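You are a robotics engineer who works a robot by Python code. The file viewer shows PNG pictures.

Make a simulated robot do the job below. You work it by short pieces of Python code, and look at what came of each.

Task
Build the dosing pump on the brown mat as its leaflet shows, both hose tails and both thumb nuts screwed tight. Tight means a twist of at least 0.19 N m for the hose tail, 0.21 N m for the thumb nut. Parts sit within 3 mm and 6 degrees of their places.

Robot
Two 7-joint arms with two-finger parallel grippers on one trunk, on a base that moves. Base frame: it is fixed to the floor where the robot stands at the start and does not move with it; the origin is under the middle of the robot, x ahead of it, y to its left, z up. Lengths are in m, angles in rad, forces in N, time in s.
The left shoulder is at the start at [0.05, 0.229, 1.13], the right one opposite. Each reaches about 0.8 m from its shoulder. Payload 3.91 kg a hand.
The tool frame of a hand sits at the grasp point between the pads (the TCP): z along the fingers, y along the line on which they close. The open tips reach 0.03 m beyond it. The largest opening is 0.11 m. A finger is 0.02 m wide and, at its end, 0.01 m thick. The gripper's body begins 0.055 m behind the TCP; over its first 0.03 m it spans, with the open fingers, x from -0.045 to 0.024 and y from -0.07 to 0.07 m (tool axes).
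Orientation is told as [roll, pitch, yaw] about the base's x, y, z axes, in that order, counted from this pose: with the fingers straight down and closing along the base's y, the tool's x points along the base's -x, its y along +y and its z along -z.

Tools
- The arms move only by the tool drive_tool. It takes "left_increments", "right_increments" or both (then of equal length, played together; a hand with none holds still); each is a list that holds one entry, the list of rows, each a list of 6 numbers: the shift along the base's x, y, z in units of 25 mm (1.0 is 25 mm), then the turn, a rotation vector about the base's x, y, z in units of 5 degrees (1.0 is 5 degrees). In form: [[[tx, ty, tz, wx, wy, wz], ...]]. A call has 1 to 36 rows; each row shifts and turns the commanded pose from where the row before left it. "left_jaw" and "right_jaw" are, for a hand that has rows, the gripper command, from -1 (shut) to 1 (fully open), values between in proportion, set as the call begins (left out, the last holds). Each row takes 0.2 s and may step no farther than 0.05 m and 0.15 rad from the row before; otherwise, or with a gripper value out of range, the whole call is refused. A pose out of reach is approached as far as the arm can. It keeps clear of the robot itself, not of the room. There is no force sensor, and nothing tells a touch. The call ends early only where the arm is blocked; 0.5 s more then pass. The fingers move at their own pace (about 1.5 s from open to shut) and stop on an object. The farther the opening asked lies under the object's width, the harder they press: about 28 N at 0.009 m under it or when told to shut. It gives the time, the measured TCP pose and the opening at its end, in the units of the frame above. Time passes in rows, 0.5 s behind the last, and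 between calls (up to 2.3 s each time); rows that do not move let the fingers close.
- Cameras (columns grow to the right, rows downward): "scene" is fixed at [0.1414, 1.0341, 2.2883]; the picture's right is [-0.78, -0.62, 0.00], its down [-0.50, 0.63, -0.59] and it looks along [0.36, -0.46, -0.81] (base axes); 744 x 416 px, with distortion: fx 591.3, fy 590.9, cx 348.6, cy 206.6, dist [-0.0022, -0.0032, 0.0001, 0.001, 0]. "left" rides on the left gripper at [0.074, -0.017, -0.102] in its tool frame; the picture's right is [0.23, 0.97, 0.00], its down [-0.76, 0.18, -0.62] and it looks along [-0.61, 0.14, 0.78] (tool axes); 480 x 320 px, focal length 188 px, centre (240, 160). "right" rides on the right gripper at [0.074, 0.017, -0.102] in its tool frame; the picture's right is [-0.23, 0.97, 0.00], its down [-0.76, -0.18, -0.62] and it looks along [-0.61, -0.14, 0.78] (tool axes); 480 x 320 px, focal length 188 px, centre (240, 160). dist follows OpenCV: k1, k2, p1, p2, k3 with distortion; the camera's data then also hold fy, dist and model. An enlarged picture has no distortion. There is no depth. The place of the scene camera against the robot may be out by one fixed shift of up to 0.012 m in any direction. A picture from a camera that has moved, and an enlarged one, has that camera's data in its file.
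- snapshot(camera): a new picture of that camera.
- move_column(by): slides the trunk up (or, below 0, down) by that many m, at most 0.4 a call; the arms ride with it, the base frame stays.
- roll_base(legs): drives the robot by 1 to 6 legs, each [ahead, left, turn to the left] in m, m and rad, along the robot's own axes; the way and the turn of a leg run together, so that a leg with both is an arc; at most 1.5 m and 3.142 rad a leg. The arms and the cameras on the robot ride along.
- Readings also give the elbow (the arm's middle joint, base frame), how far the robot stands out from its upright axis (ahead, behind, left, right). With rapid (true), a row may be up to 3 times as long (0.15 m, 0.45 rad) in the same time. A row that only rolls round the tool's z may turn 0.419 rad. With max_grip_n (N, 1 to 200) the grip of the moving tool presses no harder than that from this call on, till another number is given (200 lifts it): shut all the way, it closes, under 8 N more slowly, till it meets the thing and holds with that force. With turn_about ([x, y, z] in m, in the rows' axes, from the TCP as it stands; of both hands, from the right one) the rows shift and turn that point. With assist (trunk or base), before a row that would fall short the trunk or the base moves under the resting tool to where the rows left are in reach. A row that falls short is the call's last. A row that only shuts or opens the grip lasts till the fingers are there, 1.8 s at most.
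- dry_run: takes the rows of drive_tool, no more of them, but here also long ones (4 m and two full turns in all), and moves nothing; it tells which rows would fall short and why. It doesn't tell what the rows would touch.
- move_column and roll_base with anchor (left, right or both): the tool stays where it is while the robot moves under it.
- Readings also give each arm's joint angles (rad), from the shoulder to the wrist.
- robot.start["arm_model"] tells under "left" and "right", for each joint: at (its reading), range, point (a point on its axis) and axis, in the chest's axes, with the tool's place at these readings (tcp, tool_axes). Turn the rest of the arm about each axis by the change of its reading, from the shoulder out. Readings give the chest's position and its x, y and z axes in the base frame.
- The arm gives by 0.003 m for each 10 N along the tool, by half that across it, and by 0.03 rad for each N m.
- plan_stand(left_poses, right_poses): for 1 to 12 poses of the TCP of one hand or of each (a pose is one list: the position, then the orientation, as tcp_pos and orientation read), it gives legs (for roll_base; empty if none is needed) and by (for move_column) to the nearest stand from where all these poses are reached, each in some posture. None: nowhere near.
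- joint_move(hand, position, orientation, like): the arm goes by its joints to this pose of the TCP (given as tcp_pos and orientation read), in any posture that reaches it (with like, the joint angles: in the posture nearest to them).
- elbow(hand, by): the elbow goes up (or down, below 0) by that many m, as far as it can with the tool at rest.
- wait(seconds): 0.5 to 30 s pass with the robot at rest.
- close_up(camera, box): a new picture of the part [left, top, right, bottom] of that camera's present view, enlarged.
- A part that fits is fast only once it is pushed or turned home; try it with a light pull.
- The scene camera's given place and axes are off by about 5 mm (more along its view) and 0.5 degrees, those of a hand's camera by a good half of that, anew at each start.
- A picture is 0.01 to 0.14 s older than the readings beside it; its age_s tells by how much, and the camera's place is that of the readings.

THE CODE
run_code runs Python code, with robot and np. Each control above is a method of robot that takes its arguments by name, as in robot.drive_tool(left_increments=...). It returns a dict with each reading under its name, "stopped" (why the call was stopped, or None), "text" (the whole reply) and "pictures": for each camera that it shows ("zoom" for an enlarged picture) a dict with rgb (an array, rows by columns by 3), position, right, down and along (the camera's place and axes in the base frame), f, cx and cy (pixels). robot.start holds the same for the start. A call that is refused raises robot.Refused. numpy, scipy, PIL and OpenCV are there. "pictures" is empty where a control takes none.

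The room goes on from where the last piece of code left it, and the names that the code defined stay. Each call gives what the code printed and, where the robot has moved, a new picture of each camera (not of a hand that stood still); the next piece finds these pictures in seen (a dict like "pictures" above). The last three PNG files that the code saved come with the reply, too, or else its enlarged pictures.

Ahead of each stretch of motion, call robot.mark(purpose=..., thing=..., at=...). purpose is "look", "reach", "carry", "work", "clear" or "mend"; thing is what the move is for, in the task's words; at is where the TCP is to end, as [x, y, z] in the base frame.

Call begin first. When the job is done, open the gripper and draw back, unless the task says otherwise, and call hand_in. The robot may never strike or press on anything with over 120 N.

Request:
begin()

```text
The code runs in /workdir/runs/start0.
t: 0.0
left_tcp_pos: [0.4064, 0.2585, 1.2109]
left_orientation: [-0.001, 0.001, 0.003]
left_finger_gap: 0.1102
left_joint angles: [-0.433, 2.407, 0.864, 1.627, -0.808, 1.723, -2.489]
left_elbow: [0.1652, 0.4257, 1.3408]
right_tcp_pos: [0.3486, -0.0494, 1.1617]
right_orientation: [0.0, 0.0, 0.0]
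right_finger_gap: 0.1097
right_joint angles: [1.948, 0.386, -1.265, 1.787, -1.108, 1.906, -1.606]
right_elbow: [0.3186, -0.3281, 1.2444]
trunk travel left (down, up): [-0.35, 0.153]
robot x, y, heading: [0.0015, 0.0004, -0.001]
stands out: [0.453, 0.295, 0.5, 0.39]
chest position: [0.0008, -0.0003, 1.13]
chest axes: [[1.0, 0.0, 0.0], [0.0, 1.0, 0.0], [0.0, 0.0, 1.0]]
at 0 s; pictures: scene, right, left
```

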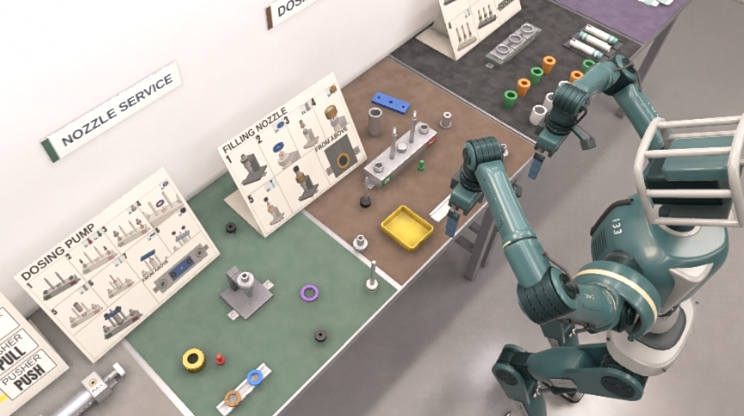

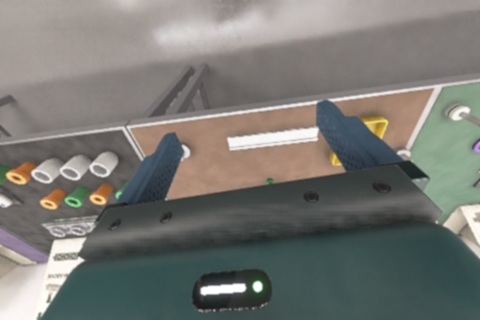

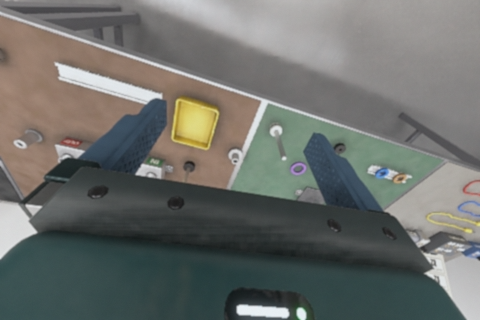

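```python
from PIL import Image
import cv2
print(robot.start.keys())
print(robot.start['arm_model'])
def save(p,name):
    Image.fromarray(p['rgb']).save(name)
def cu(cam,box,name):
    r=robot.close_up(camera=cam,box=box)
    p=r['pictures']['zoom']
    save(p,name)
    print(name,p['rgb'].shape,p['f'],p['cx'],p['cy'],p['position'],r['text'][:300])
    return p
z1=cu('scene',[10,160,230,370],'a.png')
z2=cu('scene',[330,70,530,280],'b.png')
z3=cu('scene',[210,60,380,240],'c.png')
```

```text
dict_keys(['stopped', 'text', 't', 'left_tcp_pos', 'left_orientation', 'left_finger_gap', 'left_joint angles', 'left_elbow', 'right_tcp_pos', 'right_orientation', 'right_finger_gap', 'right_joint angles', 'right_elbow', 'trunk travel left (down, up)', 'robot x, y, heading', 'stands out', 'chest position', 'chest axes', 'pictures', 'arm_model'])
{'left': {'at': [-0.43302, 2.40646, 0.86307, 1.62595, -0.80861, 1.72334, -2.48832], 'range': [[-1.15192, 2.96706], [-0.40143, 2.56563], [-2.56563, 2.56563], [0.03491, 2.51327], [-2.86234, 2.86234], [-2.00713, 2.00713], [-3.00197, 3.00197]], 'point': [[0.05, 0.1646, 0.0], [0.05, 0.229, 0.0], [0.0789, 0.2914, 0.0626], [0.1625, 0.4256, 0.2125], [0.2451, 0.3808, 0.2408], [0.4053, 0.2585, 0.2719], [0.4053, 0.2585, 0.2169]], 'axis': [[0.0, -1.0, 0.0], [0.9077, 0.0, -0.4196], [-0.3112, -0.6707, -0.6733], [0.5068, 0.4822, -0.7146], [-0.7855, 0.5997, -0.1525], [0.6068, 0.7949, 0.0004], [-0.0006, 0.0, 1.0]], 'slides': [False, False, False, False, False, False, False], 'tcp': [0.4054, 0.2585, 0.0819], 'tool_axes': [[-1.0, -0.0013, -0.0006], [-0.0013, 1.0, 0.0], [0.0006, 0.0, -1.0]]}, 'right': {'at': [1.94814, 0.38642, -1.26606, 1.78704, -1.10811, 1.90538, -1.60553], 'range': [[-1.15192, 2.96706], [-0.40143, 2.56563], [-2.56563, 2.56563], [0.03491, 2.51327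], [-2.86234, 2.86234], [-2.00713, 2.00713], [-3.00197, 3.00197]], 'point': [[0.05, -0.1646, 0.0], [0.05, -0.229, 0.0], [0.1301, -0.2641, 0.0317], [0.3214, -0.3282, 0.114], [0.3424, -0.2411, 0.154], [0.3493, -0.0486, 0.2211], [0.3493, -0.0486, 0.1661]], 'axis': [[0.0, -1.0, 0.0], [0.3685, 0.0, -0.9296], [0.8611, -0.3769, 0.3413], [-0.4567, -0.278, 0.8451], [0.0336, 0.9439, 0.3286], [-0.9994, 0.0356, -0.0001], [0.0001, 0.0003, -1.0]], 'slides': [False, False, False, False, False, False, False], 'tcp': [0.3493, -0.0485, 0.0311], 'tool_axes': [[-1.0, 0.0009, -0.0001], [0.0009, 1.0, 0.0003], [0.0001, 0.0003, -1.0]]}}
a.png (417, 744, 3) 1170.2 790.4 92.4 [0.1414 1.0341 2.2883] 1.98 times; it has an f, cx and cy of its own
b.png (417, 744, 3) 1173.1 210.5 271.1 [0.1414 1.0341 2.2883] 1.98 times; it has an f, cx and cy of its own
c.png (417, 744, 3) 1367.5 496.0 339.5 [0.1414 1.0341 2.2883] 2.31 times; it has an f, cx and cy of its own
at 0 s; pictures: a.png, b.png, c.png
```

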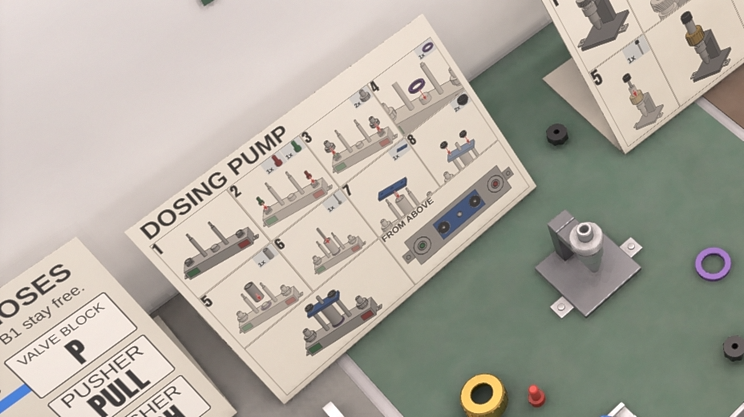

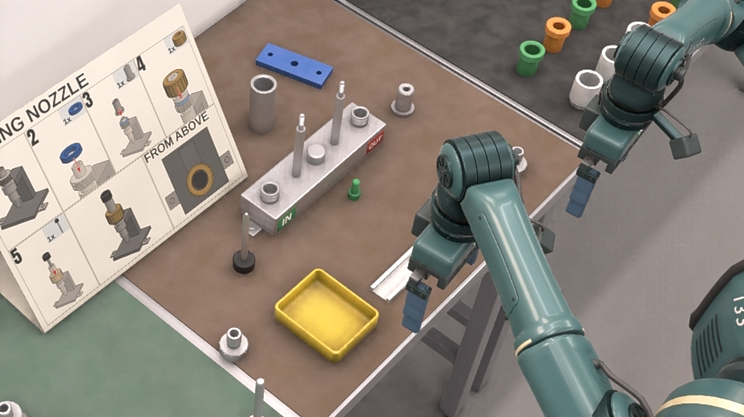

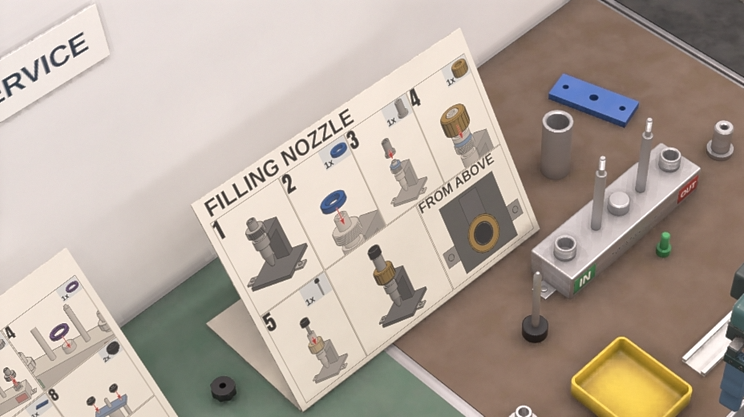

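```python
z1=cu('scene',[30,230,154,299],'a.png')
z2=cu('scene',[90,180,214,249],'b.png')
z3=cu('scene',[50,280,174,349],'c.png')
```

```text
a.png (417, 744, 3) 3529.2 1906.6 -138.0 [0.1414 1.0341 2.2883] 5.97 times; it has an f, cx and cy of its own
b.png (417, 744, 3) 3536.6 1549.7 161.2 [0.1414 1.0341 2.2883] 5.98 times; it has an f, cx and cy of its own
c.png (417, 744, 3) 3531.7 1788.1 -437.4 [0.1414 1.0341 2.2883] 5.97 times; it has an f, cx and cy of its own
at 0 s; pictures: a.png, b.png, c.png
```

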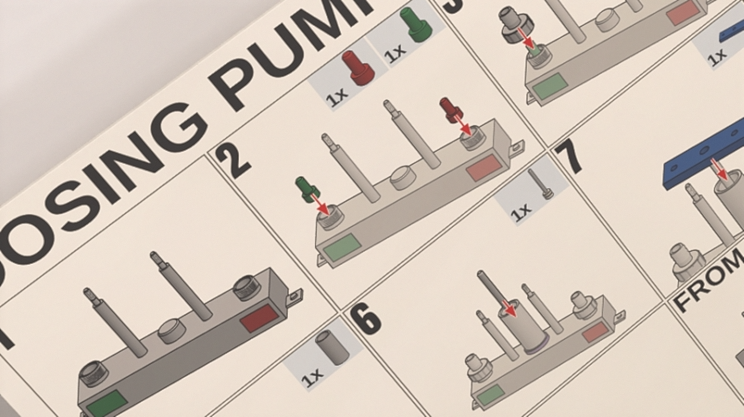

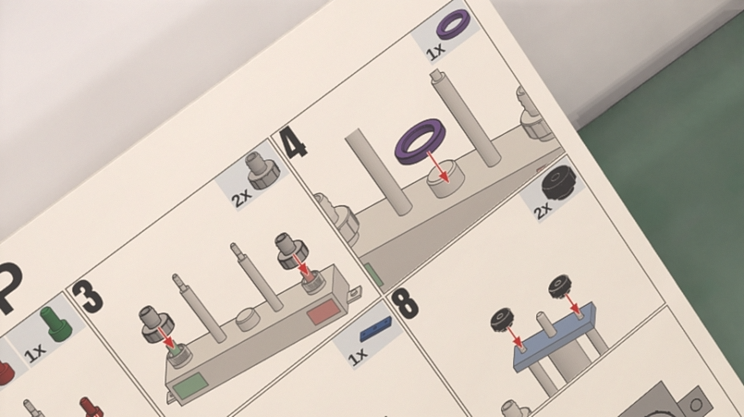

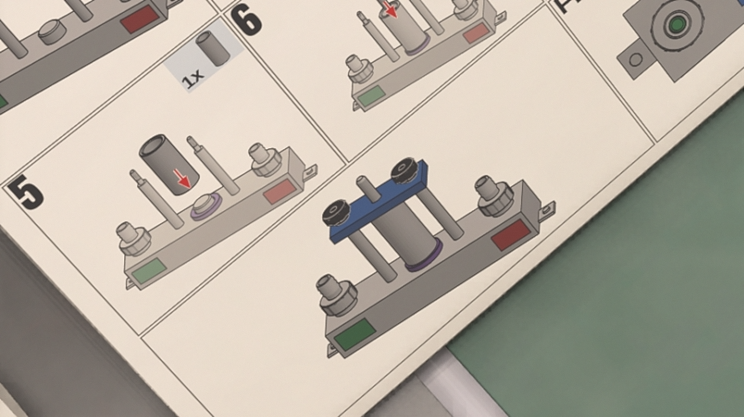

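```python
z1=cu('scene',[110,225,234,294],'a.png')
z2=cu('scene',[350,85,474,154],'b.png')
z3=cu('scene',[340,145,464,214],'c.png')
```

```text
a.png (417, 744, 3) 3536.6 1429.7 -108.6 [0.1414 1.0341 2.2883] 5.98 times; it has an f, cx and cy of its own
b.png (417, 744, 3) 3548.8 -8.4 731.5 [0.1414 1.0341 2.2883] 6.00 times; it has an f, cx and cy of its own
c.png (417, 744, 3) 3548.8 51.5 371.1 [0.1414 1.0341 2.2883] 6.00 times; it has an f, cx and cy of its own
at 0 s; pictures: a.png, b.png, c.png
```

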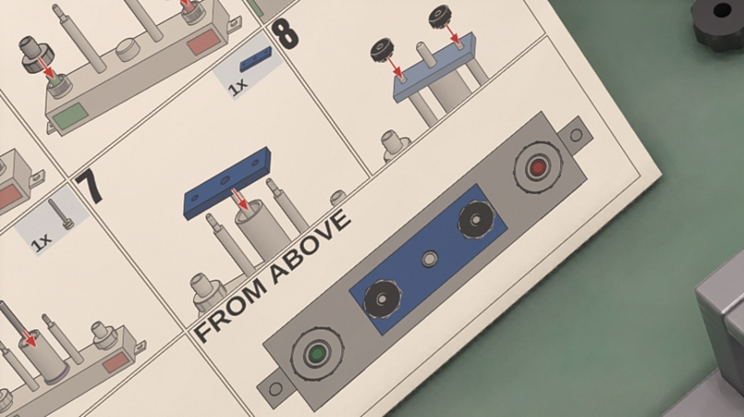

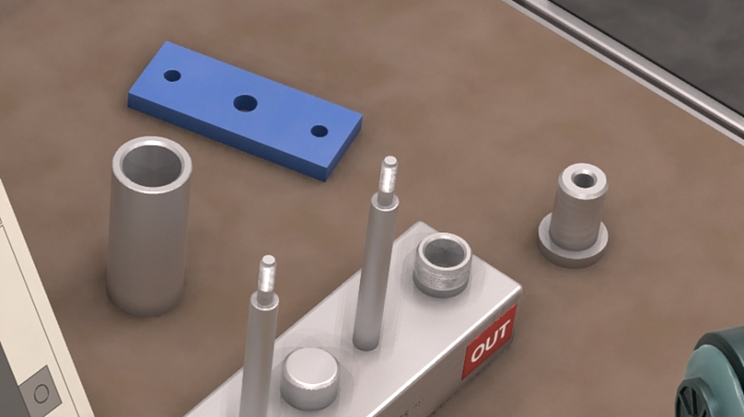

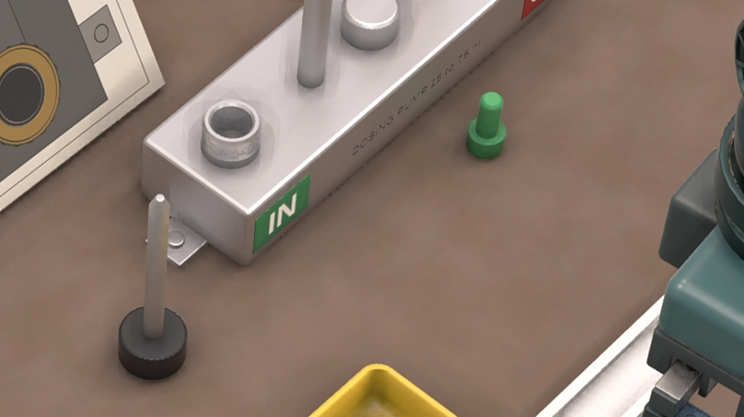

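```python
z1=cu('scene',[280,235,404,304],'a.png')
z2=cu('scene',[170,335,294,404],'b.png')
z3=cu('scene',[420,110,544,179],'c.png')
```

```text
a.png (417, 744, 3) 3548.8 411.7 -169.6 [0.1414 1.0341 2.2883] 6.00 times; it has an f, cx and cy of its own
b.png (417, 744, 3) 3541.5 1071.3 -768.7 [0.1414 1.0341 2.2883] 5.99 times; it has an f, cx and cy of its own
c.png (417, 744, 3) 3551.3 -428.7 581.6 [0.1414 1.0341 2.2883] 6.01 times; it has an f, cx and cy of its own
at 0 s; pictures: a.png, b.png, c.png
```

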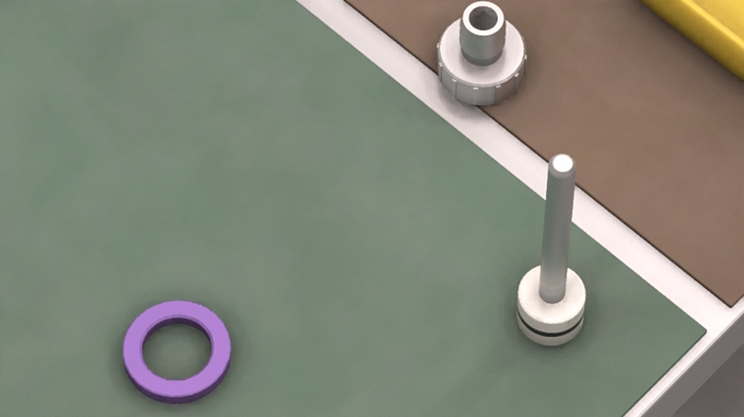

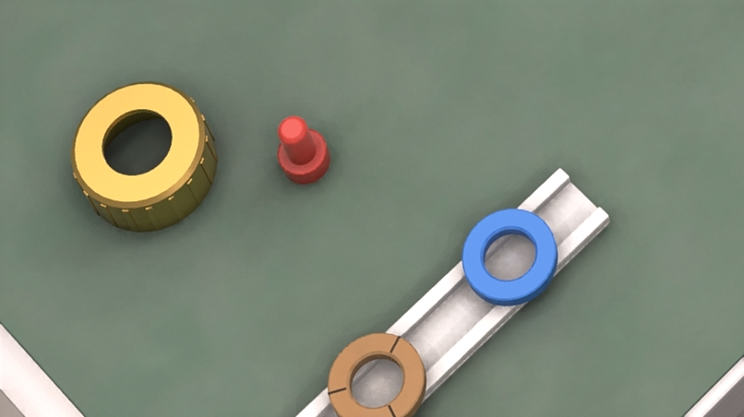

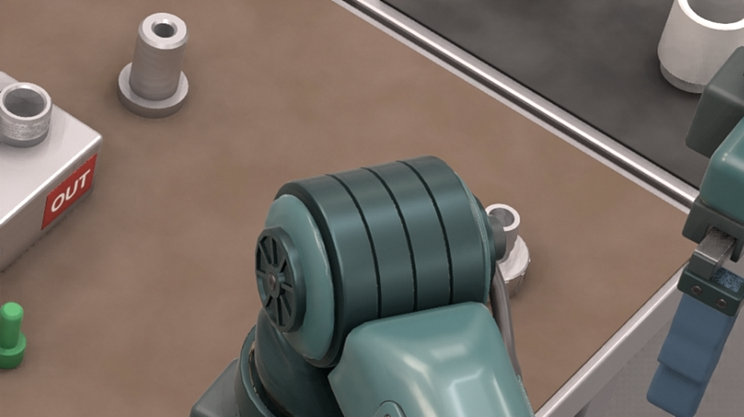

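```python
z1=cu('scene',[240,285,364,354],'a.png')
z2=cu('scene',[180,195,304,264],'b.png')
z3=cu('scene',[85,240,147,300],'c.png')
```

```text
a.png (417, 744, 3) 3543.9 651.5 -468.9 [0.1414 1.0341 2.2883] 5.99 times; it has an f, cx and cy of its own
b.png (417, 744, 3) 3541.5 1011.0 70.9 [0.1414 1.0341 2.2883] 5.99 times; it has an f, cx and cy of its own
c.png (417, 744, 3) 4102.5 1988.4 -232.4 [0.1414 1.0341 2.2883] 6.94 times; it has an f, cx and cy of its own
at 0 s; pictures: a.png, b.png, c.png
```

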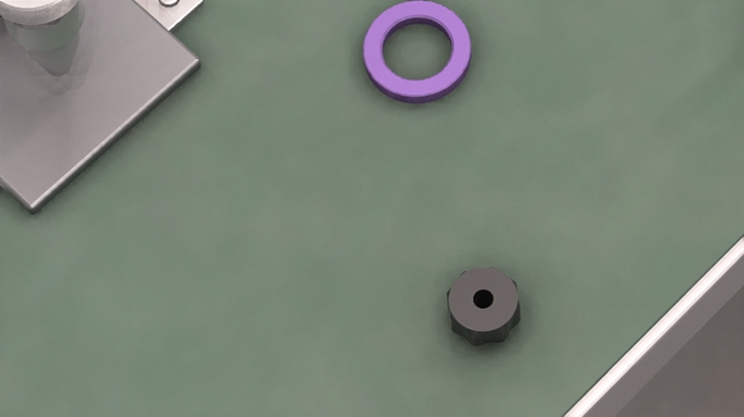

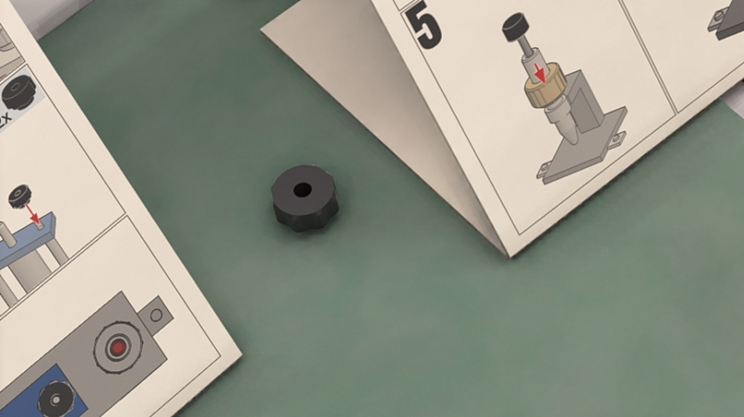

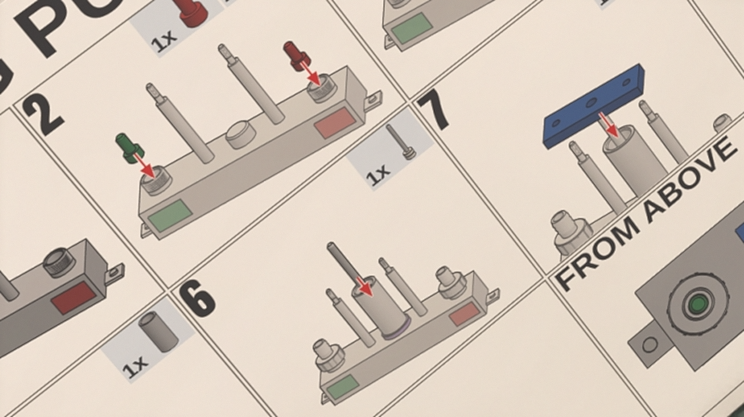

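```python
def cuz(cam,box,name,crop=None,k=2):
    r=robot.close_up(camera=cam,box=box)
    p=r['pictures']['zoom']
    im=Image.fromarray(p['rgb'])
    im.save(name)
    print(name,p['rgb'].shape,p['f'],p['cx'],p['cy'])
    return p
z1=cuz('scene',[70,230,120,272],'a.png')
z2=cuz('scene',[160,200,200,242],'b.png')
z3=cuz('scene',[95,295,150,340],'c.png')
```

```text
a.png (417, 744, 3) 5855.9 2888.2 -232.0
b.png (417, 744, 3) 5855.9 2043.7 65.6
c.png (417, 744, 3) 5464.8 2465.1 -818.7
at 0 s; pictures: a.png, b.png, c.png
```

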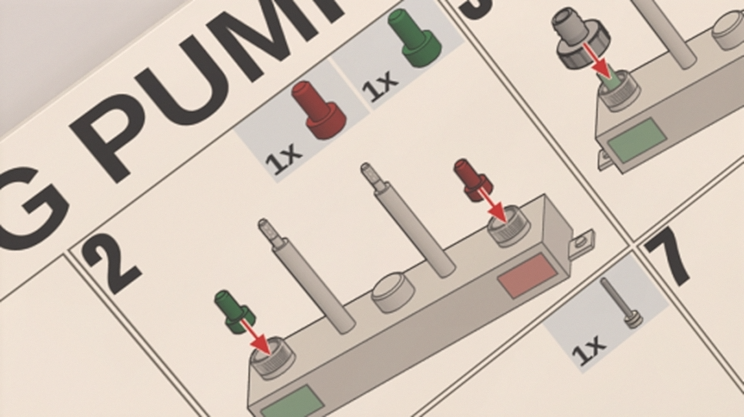

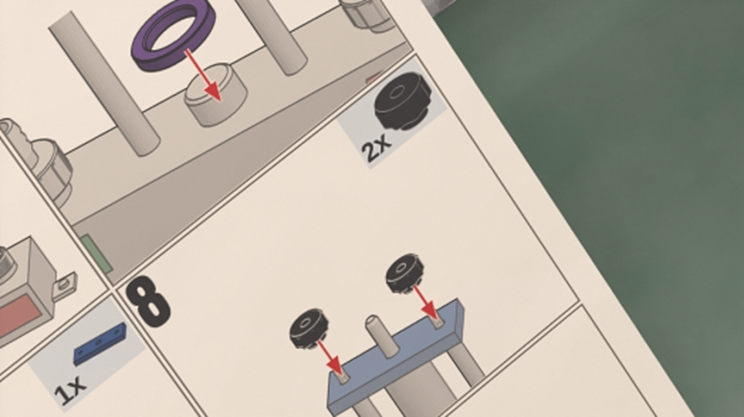

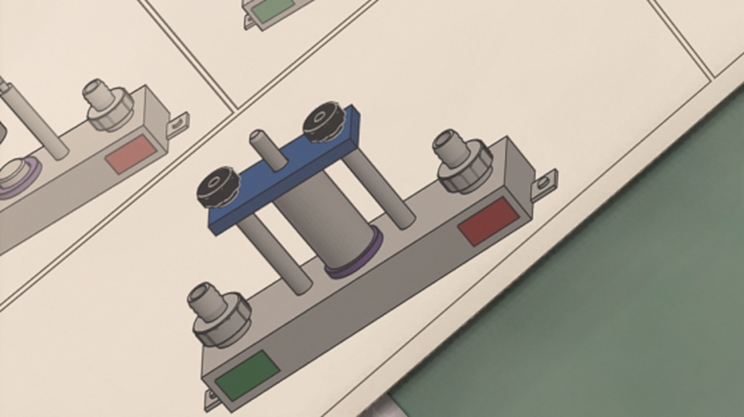

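```python
import json
def ray(p,u,v):
    d=np.array(p['along'],float)+np.array(p['right'],float)*(u-p['cx'])/p['f']+np.array(p['down'],float)*(v-p['cy'])/p.get('fy',p['f'])
    return np.array(p['position'],float),d/np.linalg.norm(d)
def onz(p,u,v,z):
    o,d=ray(p,u,v); return o+d*(z-o[2])/d[2]
def proj(p,X):
    X=np.asarray(X,float)-np.array(p['position'])
    a=X@np.array(p['along'])
    return np.stack([p['cx']+p['f']*(X@np.array(p['right']))/a,p['cy']+p.get('fy',p['f'])*(X@np.array(p['down']))/a],-1)
def tri(rs):
    A=np.zeros((3,3));b=np.zeros(3)
    for o,d in rs:
        M=np.eye(3)-np.outer(d,d);A+=M;b+=M@o
    X=np.linalg.solve(A,b)
    return X,[np.linalg.norm((np.eye(3)-np.outer(d,d))@(X-o)) for o,d in rs]
for k,p in robot.start['pictures'].items():
    print(k,{a:b for a,b in p.items() if a!='rgb'})
L1=cuz('left',[130,80,330,200],'a.png')
L2=cuz('left',[0,40,200,180],'b.png')
R1=cuz('right',[140,100,340,220],'c.png')
print({a:b for a,b in L1.items() if a!='rgb'})
```

```text
scene {'position': array([0.1414, 1.0341, 2.2883]), 'right': array([-0.7847, -0.6199,  0.    ]), 'down': array([-0.5012,  0.6344, -0.5884]), 'along': array([ 0.3648, -0.4617, -0.8085]), 'f': 591.3, 'cx': 348.6, 'cy': 206.6, 'fy': 590.9, 'dist': array([-0.0022, -0.0032,  0.0001,  0.001 ,  0.    ]), 'model': 'radial', 'age_s': 0.017}
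right {'position': array([ 0.2757, -0.0309,  1.2633]), 'right': array([0.2279, 0.9736, 0.0016]), 'down': array([ 0.7624, -0.1795,  0.6217]), 'along': array([ 0.6057, -0.1405, -0.7832]), 'f': 188.1, 'cx': 240.0, 'cy': 160.0, 'age_s': 0.034}
left {'position': array([0.332 , 0.2419, 1.3152]), 'right': array([-0.2288,  0.9734, -0.0012]), 'down': array([0.7617, 0.1797, 0.6226]), 'along': array([ 0.6063,  0.1415, -0.7826]), 'f': 188.1, 'cx': 240.0, 'cy': 160.0, 'age_s': 0.033}
a.png (320, 480, 3) 451.4 264.0 208.0
b.png (320, 480, 3) 429.9 548.6 274.3
c.png (320, 480, 3) 451.4 240.0 160.0
{'position': array([0.332 , 0.2419, 1.3152]), 'right': array([-0.2288,  0.9734, -0.0012]), 'down': array([0.7617, 0.1797, 0.6226]), 'along': array([ 0.6063,  0.1415, -0.7826]), 'f': 451.4, 'cx': 264.0, 'cy': 208.0, 'age_s': 0.033}
at 0 s; pictures: a.png, b.png, c.png
```

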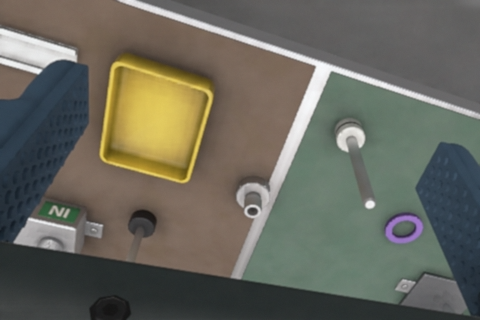

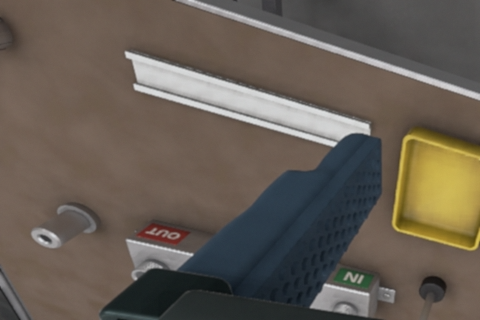

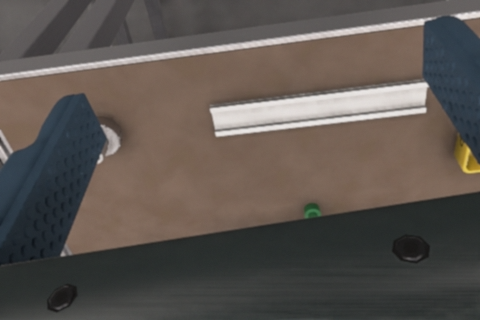

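```python
S=robot.start['pictures']['scene']
def sz(f,cx,cy):
    d=dict(S); d['f']=f; d['fy']=f; d['cx']=cx; d['cy']=cy; return d
SA=sz(3548.8,411.7,-169.6)
print('plunger top',tri([ray(SA,562,163),ray(L1,370,204)]))
print('tail top',tri([ray(SA,484,18),ray(L1,253,211)]))
print('ring',tri([ray(SA,177,347),ray(L1,404,228)]))
print('rail',tri([ray(L2,125,52),ray(R1,211,105)]),tri([ray(L2,134,89),ray(R1,215,136)]),tri([ray(L2,370,124),ray(R1,427,82)]))
SB=sz(3548.8,-8.4,731.5)
print('nozzle guide',tri([ray(SB,583,180),ray(L2,45,238)]))
SC=sz(3548.8,51.5,371.1)
print('IN label',tri([ray(SC,282,214),ray(L2,353,279)]),tri([ray(SC,282,214),ray(L1,59,212)]))
print('OUT label',tri([ray(SB,489,341),ray(L2,163,235)]))
print('tab screw',tri([ray(SC,176,239),ray(L1,94,230)]))
```

```text
plunger top (array([0.56350253, 0.39312341, 0.99025522]), [np.float64(0.005715363231347634), np.float64(0.0057153632313475195)])
tail top (array([0.6727122 , 0.3047364 , 0.89237346]), [np.float64(0.004908589502512635), np.float64(0.004908589502512838)])
ring (array([0.68305328, 0.51322562, 0.86041721]), [np.float64(0.007205817814223777), np.float64(0.007205817814223773)])
rail (array([ 0.49992325, -0.11226435,  0.88324415]), [np.float64(0.003417941242529117), np.float64(0.0034179412425291993)]) (array([ 0.53606749, -0.11801479,  0.88166975]), [np.float64(0.0017678976089865197), np.float64(0.0017678976089864874)]) (array([0.52448205, 0.09786861, 0.87337545]), [np.float64(0.0002117158978966607), np.float64(0.00021171589789663862)])
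nozzle guide (array([ 0.75169617, -0.27505772,  0.88253225]), [np.float64(0.006664278806336585), np.float64(0.006664278806336642)])
IN label (array([0.75543904, 0.06549711, 0.85845997]), [np.float64(3.1615534375275536e-06), np.float64(3.1615534374445546e-06)]) (array([0.75583796, 0.06489154, 0.85670167]), [np.float64(0.0005315287929744617), np.float64(0.0005315287929744339)])
OUT label (array([ 0.74126012, -0.16690681,  0.85053967]), [np.float64(0.0043184805468263945), np.float64(0.004318480546826519)])
tab screw (array([0.79461673, 0.10354038, 0.84098926]), [np.float64(0.002310830514021453), np.float64(0.0023108305140213873)])
at 0 s; pictures: none, as the robot has not moved
```

```python
zt=0.85
pts={'green valve':(421,168,0),'red valve':(220,361,0),'tailA':(360,245,0),'tailB':(504,153,0),'ring':(309.5,293.5,0),'cyl':(374.5,133,0),'plunger':(372,287,0),'plate':(391,103,0.005),'nut1':(320.7,337,0),'nut2':(231,229,0),'IN port':(378.5,165,.055),'OUT port':(424,126.5,.055),'boss':(402,146,.05),'needle':(365.5,203,0),'tray':(407,229,0),'yellow nut':(194,361,0),'nozzle base':(246,296,0),
'FN leaflet bl':(265,237,0),'FN leaflet br':(367,159,0),'FN back':(223,200,0),'DP leaflet br':(220,254,0),'DP leaflet bl':(94,362,0),'table edge1':(402,287,0),'table edge2':(275,416,0),'table e3':(540,150,0),'wall1':(170,220,0),'wall2':(390,55,0),'guide':(445.5,125,0)}
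for k,(u,v,h) in pts.items(): print(k,onz(S,u,v,zt+h).round(3))
# leaflet top height
for h in [.2,.25,.3]: print(h,onz(S,218,152,zt+h).round(3),onz(S,334,72,zt+h).round(3),onz(S,164,167,zt+h).round(3))
big=cv2.resize(S['rgb'],None,fx=2,fy=2,interpolation=cv2.INTER_CUBIC);Image.fromarray(big).save('a.png')
```

```text
green valve [ 0.704 -0.047  0.85 ]
red valve [0.746 0.793 0.85 ]
tailA [0.68 0.3  0.85]
tailB [ 0.53  -0.265  0.85 ]
ring [0.693 0.508 0.85 ]
cyl [ 0.91  -0.077  0.85 ]
plunger [0.571 0.387 0.85 ]
plate [ 0.947 -0.22   0.855]
nut1 [0.588 0.586 0.85 ]
nut2 [1.01 0.49 0.85]
IN port [0.791 0.064 0.905]
OUT port [ 0.773 -0.156  0.905]
boss [ 0.782 -0.047  0.9  ]
needle [0.759 0.171 0.85 ]
tray [0.606 0.17  0.85 ]
yellow nut [0.798 0.834 0.85 ]
nozzle base [0.823 0.62  0.85 ]
FN leaflet bl [0.913 0.449 0.85 ]
FN leaflet br [0.861 0.029 0.85 ]
FN back [1.105 0.429 0.85 ]
DP leaflet br [0.974 0.57  0.85 ]
DP leaflet bl [0.994 0.992 0.85 ]
table edge1 [0.507 0.336 0.85 ]
table edge2 [0.544 0.808 0.85 ]
table e3 [ 0.445 -0.349  0.85 ]
wall1 [1.175 0.579 0.85 ]
wall2 [ 1.1   -0.427  0.85 ]
guide [ 0.745 -0.253  0.85 ]
0.2 [1.101 0.405 1.05 ] [ 1.056 -0.051  1.05 ] [1.177 0.534 1.05 ]
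0.25 [1.062 0.43  1.1  ] [ 1.019 -0.007  1.1  ] [1.135 0.554 1.1  ]
0.3 [1.024 0.455 1.15 ] [0.982 0.037 1.15 ] [1.094 0.574 1.15 ]
at 0 s; pictures: a.png
```

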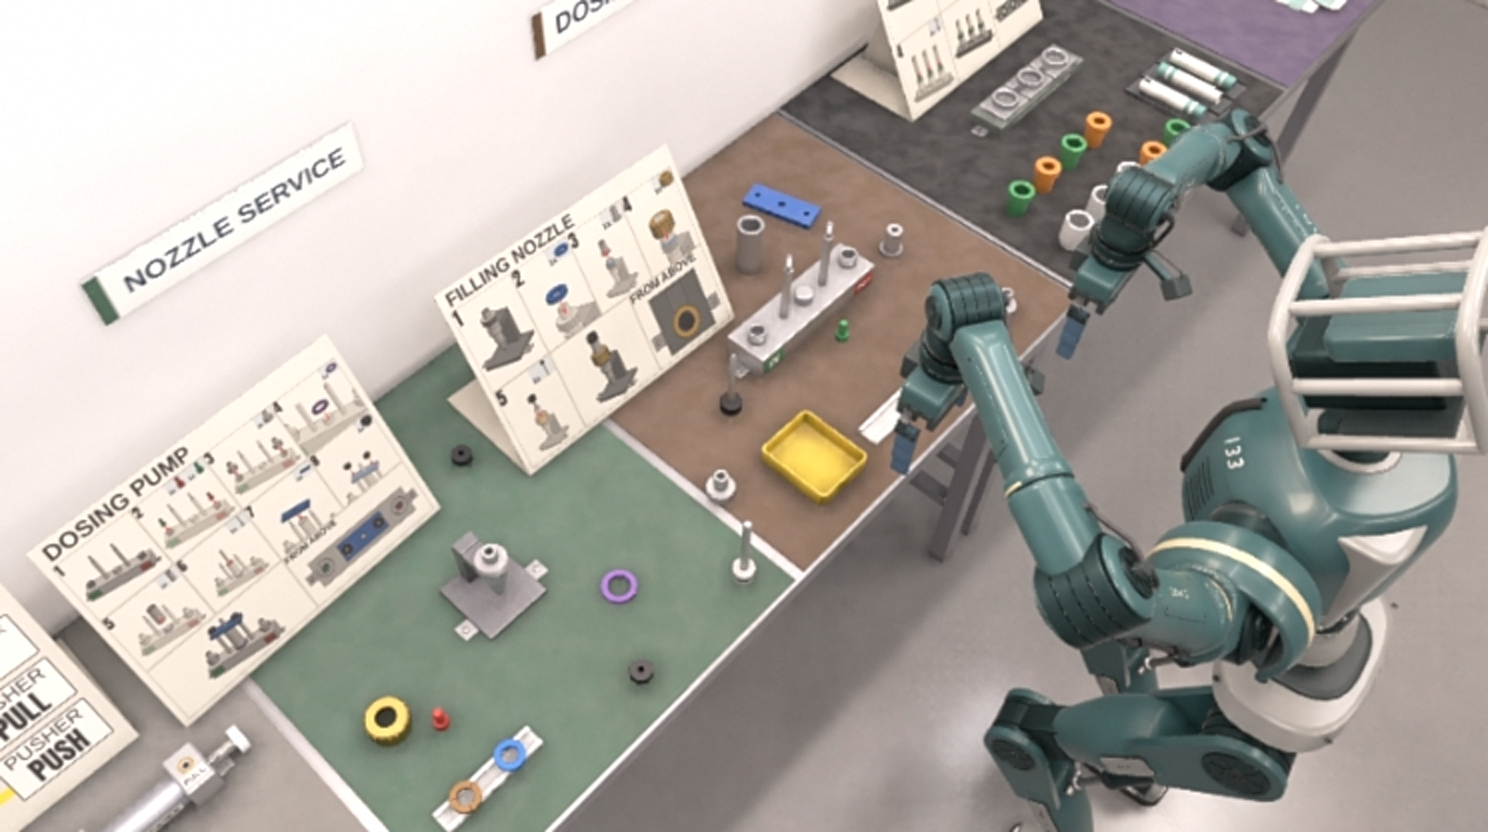

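```python
z1=cuz('scene',[420,180,744,416],'a.png')
z2=cuz('left',[0,0,480,200],'b.png')
z3=cuz('right',[0,0,480,200],'c.png')
for name,kw in {'plate':dict(right_poses=[[0.947,-0.22,0.88,0,0,0]]),'red':dict(left_poses=[[0.746,0.793,0.89,0,0,0]]),'nut2':dict(left_poses=[[1.01,0.49,0.88,0,0,0]]),'both':dict(left_poses=[[0.746,0.793,0.89,0,0,0],[0.773,-0.156,0.95,0,0,0]])}.items():
    try:
        r=robot.plan_stand(**kw); print(name,r['text'])
    except Exception as e: print(name,e)
```

```text
a.png (417, 744, 3) 1042.8 39.4 47.0
b.png (320, 480, 3) 188.1 240.0 160.0
c.png (320, 480, 3) 188.1 240.0 160.0
plate legs: [[0.225, -0.075, 0.0], [0.0, 0.0, 1.047]]
by: 0.0
red legs: [[0.3, 0.3, 0.0]]
by: 0.0
nut2 legs: [[0.3, 0.45, 0.0], [0.0, 0.0, -1.571]]
by: 0.0
both legs: [[0.3, 0.375, 0.0], [0.0, 0.0, -1.571]]
by: 0.0
at 0 s; pictures: scene, a.png, b.png, c.png
```

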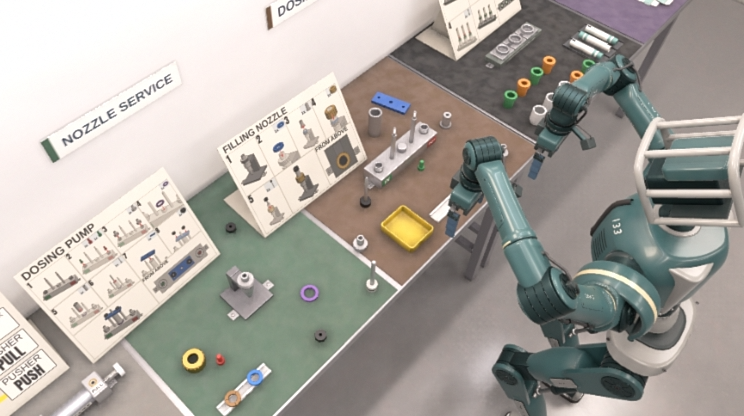

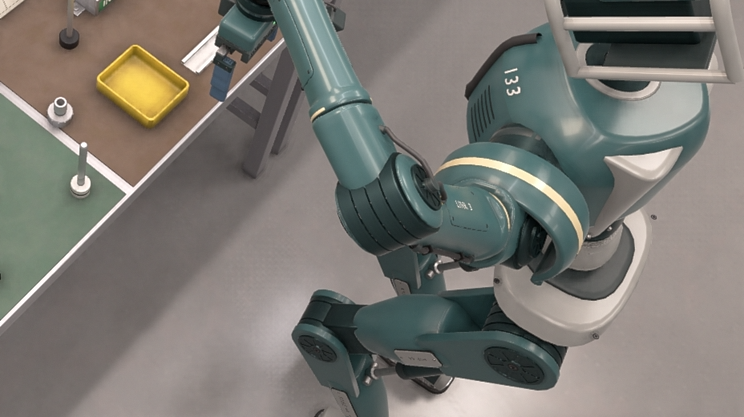

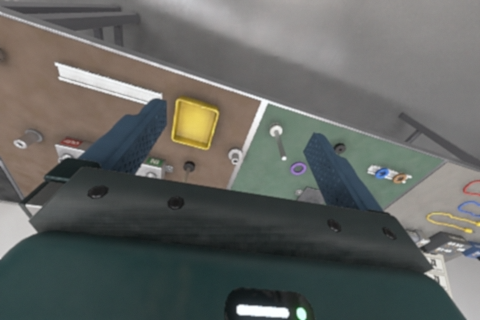

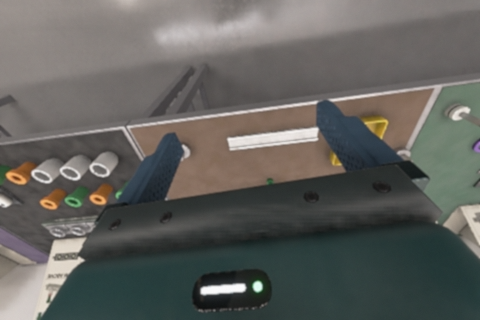

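```python
Z=z1
for z in [0.75,0.8,0.85,0.9]:
    print('pelvis front-left',z,onz(Z,497,285,z).round(3),'back-left',onz(Z,596,337,z).round(3),'back-right',onz(Z,654,217,z).round(3))
for z in [0.35,0.4,0.45,0.5]:
    print('knee',z,onz(Z,317,345,z).round(3),onz(Z,295,325,z).round(3),'right knee',onz(Z,385,262,z).round(3))
for z in [0.6,0.65,0.7]:
    print('hip',z,onz(Z,513,365,z).round(3))
for z in [1.0,1.1,1.2,1.3]:
    print('chest',z,onz(Z,468,95,z).round(3))
print('table leg foot',onz(Z,252,177,0).round(3),onz(Z,275,153,0).round(3))
im=Z['rgb'].copy()
for z,c in [(0.85,(255,0,0)),(0.0,(0,0,255))]:
    for x in np.arange(-0.2,0.51,0.1):
        a=proj(Z,[x,-0.3,z]);b=proj(Z,[x,0.3,z]);cv2.line(im,tuple(a.astype(int)),tuple(b.astype(int)),c,1)
    a=proj(Z,[-0.2,0,z]);b=proj(Z,[0.5,0,z]);cv2.line(im,tuple(a.astype(int)),tuple(b.astype(int)),c,1)
Image.fromarray(im).save('a.png')
```

```text
pelvis front-left 0.75 [-0.012  0.073  0.75 ] back-left [-0.165  0.059  0.75 ] back-right [-0.164 -0.197  0.75 ]
pelvis front-left 0.8 [-0.007  0.104  0.8  ] back-left [-0.155  0.091  0.8  ] back-right [-0.154 -0.157  0.8  ]
pelvis front-left 0.85 [-0.002  0.136  0.85 ] back-left [-0.145  0.122  0.85 ] back-right [-0.144 -0.117  0.85 ]
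pelvis front-left 0.9 [0.003 0.167 0.9  ] back-left [-0.135  0.154  0.9  ] back-right [-0.134 -0.077  0.9  ]
knee 0.35 [0.167 0.15  0.35 ] [0.219 0.142 0.35 ] right knee [ 0.144 -0.084  0.35 ]
knee 0.4 [0.166 0.173 0.4  ] [0.217 0.165 0.4  ] right knee [ 0.144 -0.055  0.4  ]
knee 0.45 [0.165 0.196 0.45 ] [0.215 0.188 0.45 ] right knee [ 0.144 -0.026  0.45 ]
knee 0.5 [0.165 0.218 0.5  ] [0.213 0.211 0.5  ] right knee [0.144 0.003 0.5  ]
hip 0.6 [-0.105  0.095  0.6  ]
hip 0.65 [-0.098  0.122  0.65 ]
hip 0.7 [-0.091  0.15   0.7  ]
chest 1.0 [ 0.171 -0.026  1.   ]
chest 1.1 [0.169 0.057 1.1  ]
chest 1.2 [0.166 0.139 1.2  ]
chest 1.3 [0.164 0.221 1.3  ]
table leg foot [ 0.511 -0.287  0.   ] [ 0.501 -0.382  0.   ]
at 0 s; pictures: a.png
```

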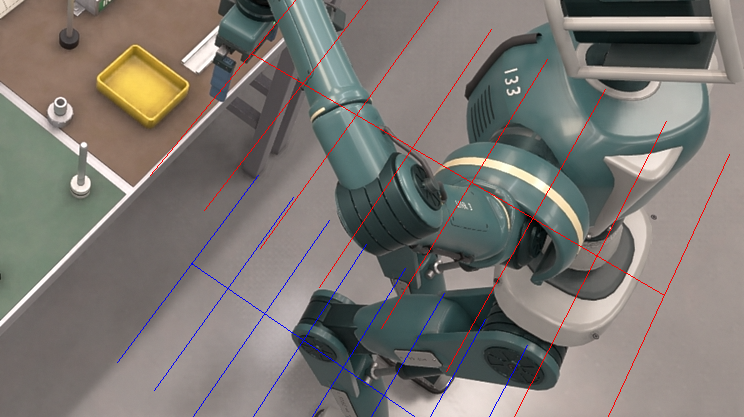

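```python
def hgt(p,bot,top,z0):
    B=onz(p,*bot,z0); X,e=tri([(B,np.array([0,0,1.])),ray(p,*top)])
    return B.round(4),round(X[2]-z0,4),round(2*e[0],4)
def wid(p,X,px): return round(px*((np.array(X)-p['position'])@p['along'])/p['f'],4)
print('block corner',hgt(SC,(247,265),(247,215),zt))
zb=zt+0.04
print('stud2 shoulder',hgt(SB,(366,342),(384,201),zb),'top',hgt(SB,(366,342),(390,160),zb))
print('boss',hgt(SB,(309,386),(311,367),zb),wid(SB,[.78,-.05,.9],57))
print('port',hgt(SB,(441,275),(444,250),zb),wid(SB,[.78,-.15,.9],56),wid(SB,[.78,-.15,.9],41))
print('cyl',hgt(SB,(147,285),(152,163),zt),wid(SB,[.91,-.077,.94],80),wid(SB,[.91,-.077,.94],60))
print('green',hgt(SC,(485,142),(491,100),zt),wid(SC,[.7,-.05,.86],39),wid(SC,[.7,-.05,.88],23))
print('tail',hgt(SA,(480,69),(484,18),zt),wid(SA,[.68,.3,.87],89),wid(SA,[.68,.3,.89],44))
print('plunger',hgt(SA,(550,318),(562,163),zt),wid(SA,[.57,.39,.87],69),wid(SA,[.57,.39,.98],26))
print('ring',wid(SA,[.69,.5,.86],108),wid(SA,[.69,.5,.86],71))
SN=sz(3543.9,651.5,-468.9)
print('nut',wid(SN,[.59,.59,.87],70),wid(SN,[.59,.59,.87],20))
for q in [(166,41),(362,115),(326,168),(128,93),(172,75),(245,103),(319,131)]: print('plate',onz(SB,*q,zt+.012).round(4))
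print(hgt(SB,(326,181),(326,168),zt))
for p,q in [(SB,(420,221)),(SB,(523,287)),(SC,(247,215)),(SC,(143,141))]: print('block',onz(p,*q,zb).round(4))
```

```text
block corner (array([0.7534, 0.0979, 0.85  ]), np.float64(0.0409), np.float64(0.0018))
stud2 shoulder (array([ 0.7749, -0.0875,  0.89  ]), np.float64(0.1053), np.float64(0.0001)) top (array([ 0.7749, -0.0875,  0.89  ]), np.float64(0.1342), np.float64(0.0005))
boss (array([ 0.7806, -0.0435,  0.89  ]), np.float64(0.0148), np.float64(0.0)) 0.0298
port (array([ 0.7709, -0.1524,  0.89  ]), np.float64(0.0192), np.float64(0.0004)) 0.03 0.022
cyl (array([ 0.912 , -0.0795,  0.85  ]), np.float64(0.0937), np.float64(0.0007)) 0.0425 0.0318
green (array([ 0.7038, -0.0455,  0.85  ]), np.float64(0.0339), np.float64(0.0002)) 0.0204 0.0119
tail (array([0.6773, 0.3032, 0.85  ]), np.float64(0.0447), np.float64(0.0012)) 0.0422 0.0207
plunger (array([0.5705, 0.3893, 0.85  ]), np.float64(0.1379), np.float64(0.0008)) 0.0311 0.0111
ring 0.0487 0.032
nut 0.0299 0.0086
plate [ 1.0123 -0.2311  0.862 ]
plate [ 0.8885 -0.2515  0.862 ]
plate [ 0.8803 -0.2043  0.862 ]
plate [ 1.0037 -0.1832  0.862 ]
plate [ 0.9928 -0.2106  0.862 ]
plate [ 0.9465 -0.2181  0.862 ]
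plate [ 0.9003 -0.2258  0.862 ]
(array([ 0.8806, -0.2063,  0.85  ]), np.float64(0.0101), np.float64(0.0008))
block [ 0.8024 -0.1786  0.89  ]
block [ 0.7315 -0.1724  0.89  ]
block [0.7553 0.0983 0.89  ]
block [0.8258 0.0924 0.89  ]
at 0 s; pictures: none, as the robot has not moved
```

```python
from scipy.spatial.transform import Rotation as Rot
R0=np.diag([-1.,1,-1])
def Rm(o): return Rot.from_euler('xyz',o).as_matrix()@R0
def drawbox(im,p,T,R,lo,hi,c):
    P=np.array([[x,y,z] for x in (lo[0],hi[0]) for y in (lo[1],hi[1]) for z in (lo[2],hi[2])])
    U=proj(p,T+P@R.T)
    for i in range(8):
        for b in (1,2,4):
            if not i&b: cv2.line(im,tuple(np.round(U[i]).astype(int)),tuple(np.round(U[i|b]).astype(int)),c,1,cv2.LINE_AA)
g1=cuz('scene',[500,80,640,190],'a.png')
g2=cuz('scene',[420,135,540,245],'b.png')
im=g1['rgb'].copy()
T=np.array(robot.start['right_tcp_pos']);R=Rm(robot.start['right_orientation'])
drawbox(im,g1,T,R,[-.045,-.07,-.085],[.024,.07,-.055],(255,0,0))
drawbox(im,g1,T,R,[-.01,.055,0],[.01,.065,.03],(255,255,0))
drawbox(im,g1,T,R,[.073,.016,-.103],[.075,.018,-.101],(255,255,0))
Image.fromarray(im).save('c.png')
```

```text
a.png (417, 744, 3) 2238.9 -466.0 479.7
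b.png (417, 744, 3) 2240.7 -125.7 271.3
at 0 s; pictures: a.png, b.png, c.png
```

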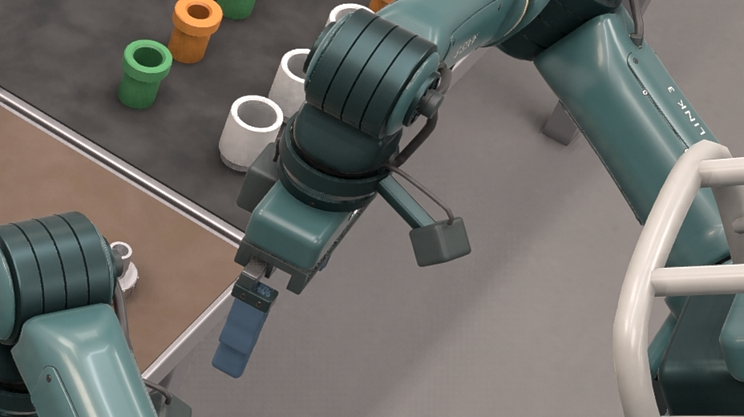

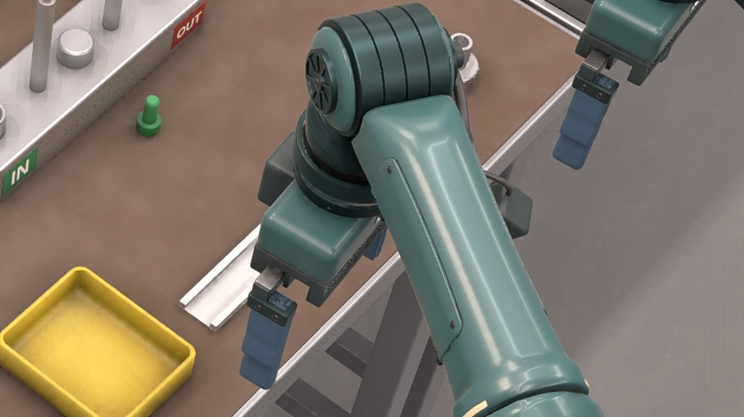

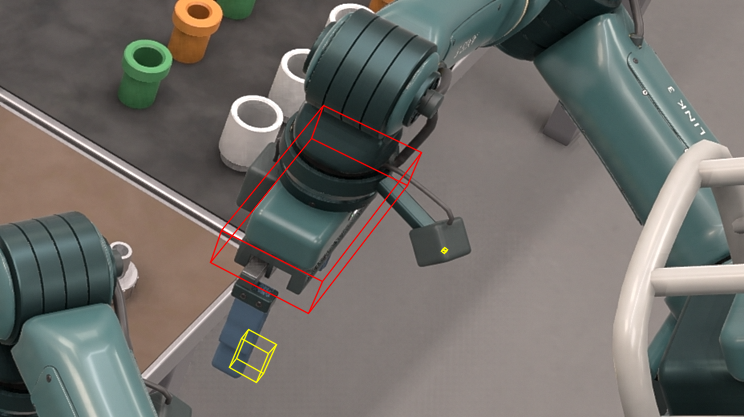

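```python
def side(ims,name):
    h=max(i.shape[0] for i in ims)
    Image.fromarray(np.hstack([np.pad(i,((0,h-i.shape[0]),(0,4),(0,0))) for i in ims])).save(name)
def zoom(cam,box):
    return robot.close_up(camera=cam,box=[int(round(b)) for b in box])['pictures']['zoom']
def up(im,k=2): return cv2.resize(im,None,fx=k,fy=k,interpolation=cv2.INTER_CUBIC)
def gam(im,g=0.6): return (255*(im/255.)**g).astype(np.uint8)
F={}
F['l1']=zoom('left',[110,85,200,145]);F['l2']=zoom('left',[280,120,370,180])
F['r1']=zoom('right',[115,120,205,180]);F['r2']=zoom('right',[285,88,375,148])
side([up(gam(F['l1']['rgb']),1.5),up(gam(F['l2']['rgb']),1.5)],'a.png')
side([up(gam(F['r1']['rgb']),1.5),up(gam(F['r2']['rgb']),1.5)],'b.png')
for k,p in F.items():
    h='left' if k[0]=='l' else 'right'
    T=np.array(robot.start[h+'_tcp_pos']);R=Rm(robot.start[h+'_orientation'])
    print(k,p['f'],p['cx'],p['cy'],R.T@(p['position']-T),R.T@p['right'],R.T@p['down'],R.T@p['along'])
    s=-1 if k[1]=='1' else 1
    print((proj(p,T+np.array([[x,s*y,0.03] for y in (0.055,0.065) for x in (-.01,.01)])@R.T)*1.5).round(0).tolist())
```

```text
l1 1003.2 693.3 400.0 [ 0.07455373 -0.01648094 -0.10420907] [2.25877462e-01 9.74082958e-01 4.51795568e-04] [-0.76161269  0.17679064 -0.62353903] [-0.60750407  0.14046239  0.78185282]
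[[476.0, 340.0], [475.0, 152.0], [373.0, 319.0], [363.0, 128.0]]
l2 1003.2 -213.3 213.3 [ 0.07455373 -0.01648094 -0.10420907] [2.25877462e-01 9.74082958e-01 4.51795568e-04] [-0.76161269  0.17679064 -0.62353903] [-0.60750407  0.14046239  0.78185282]
[[138.0, 260.0], [218.0, 106.0], [221.0, 276.0], [307.0, 125.0]]
r1 1003.2 666.7 213.3 [ 0.0729  0.0185 -0.1016] [-0.2279  0.9736 -0.0016] [-0.7624 -0.1795 -0.6217] [-0.6057 -0.1405  0.7832]
[[514.0, 270.0], [430.0, 115.0], [429.0, 287.0], [339.0, 134.0]]
r2 1003.2 -240.0 384.0 [ 0.0729  0.0185 -0.1016] [-0.2279  0.9736 -0.0016] [-0.7624 -0.1795 -0.6217] [-0.6057 -0.1405  0.7832]
[[191.0, 320.0], [189.0, 129.0], [296.0, 300.0], [304.0, 104.0]]
at 0 s; pictures: a.png, b.png
```

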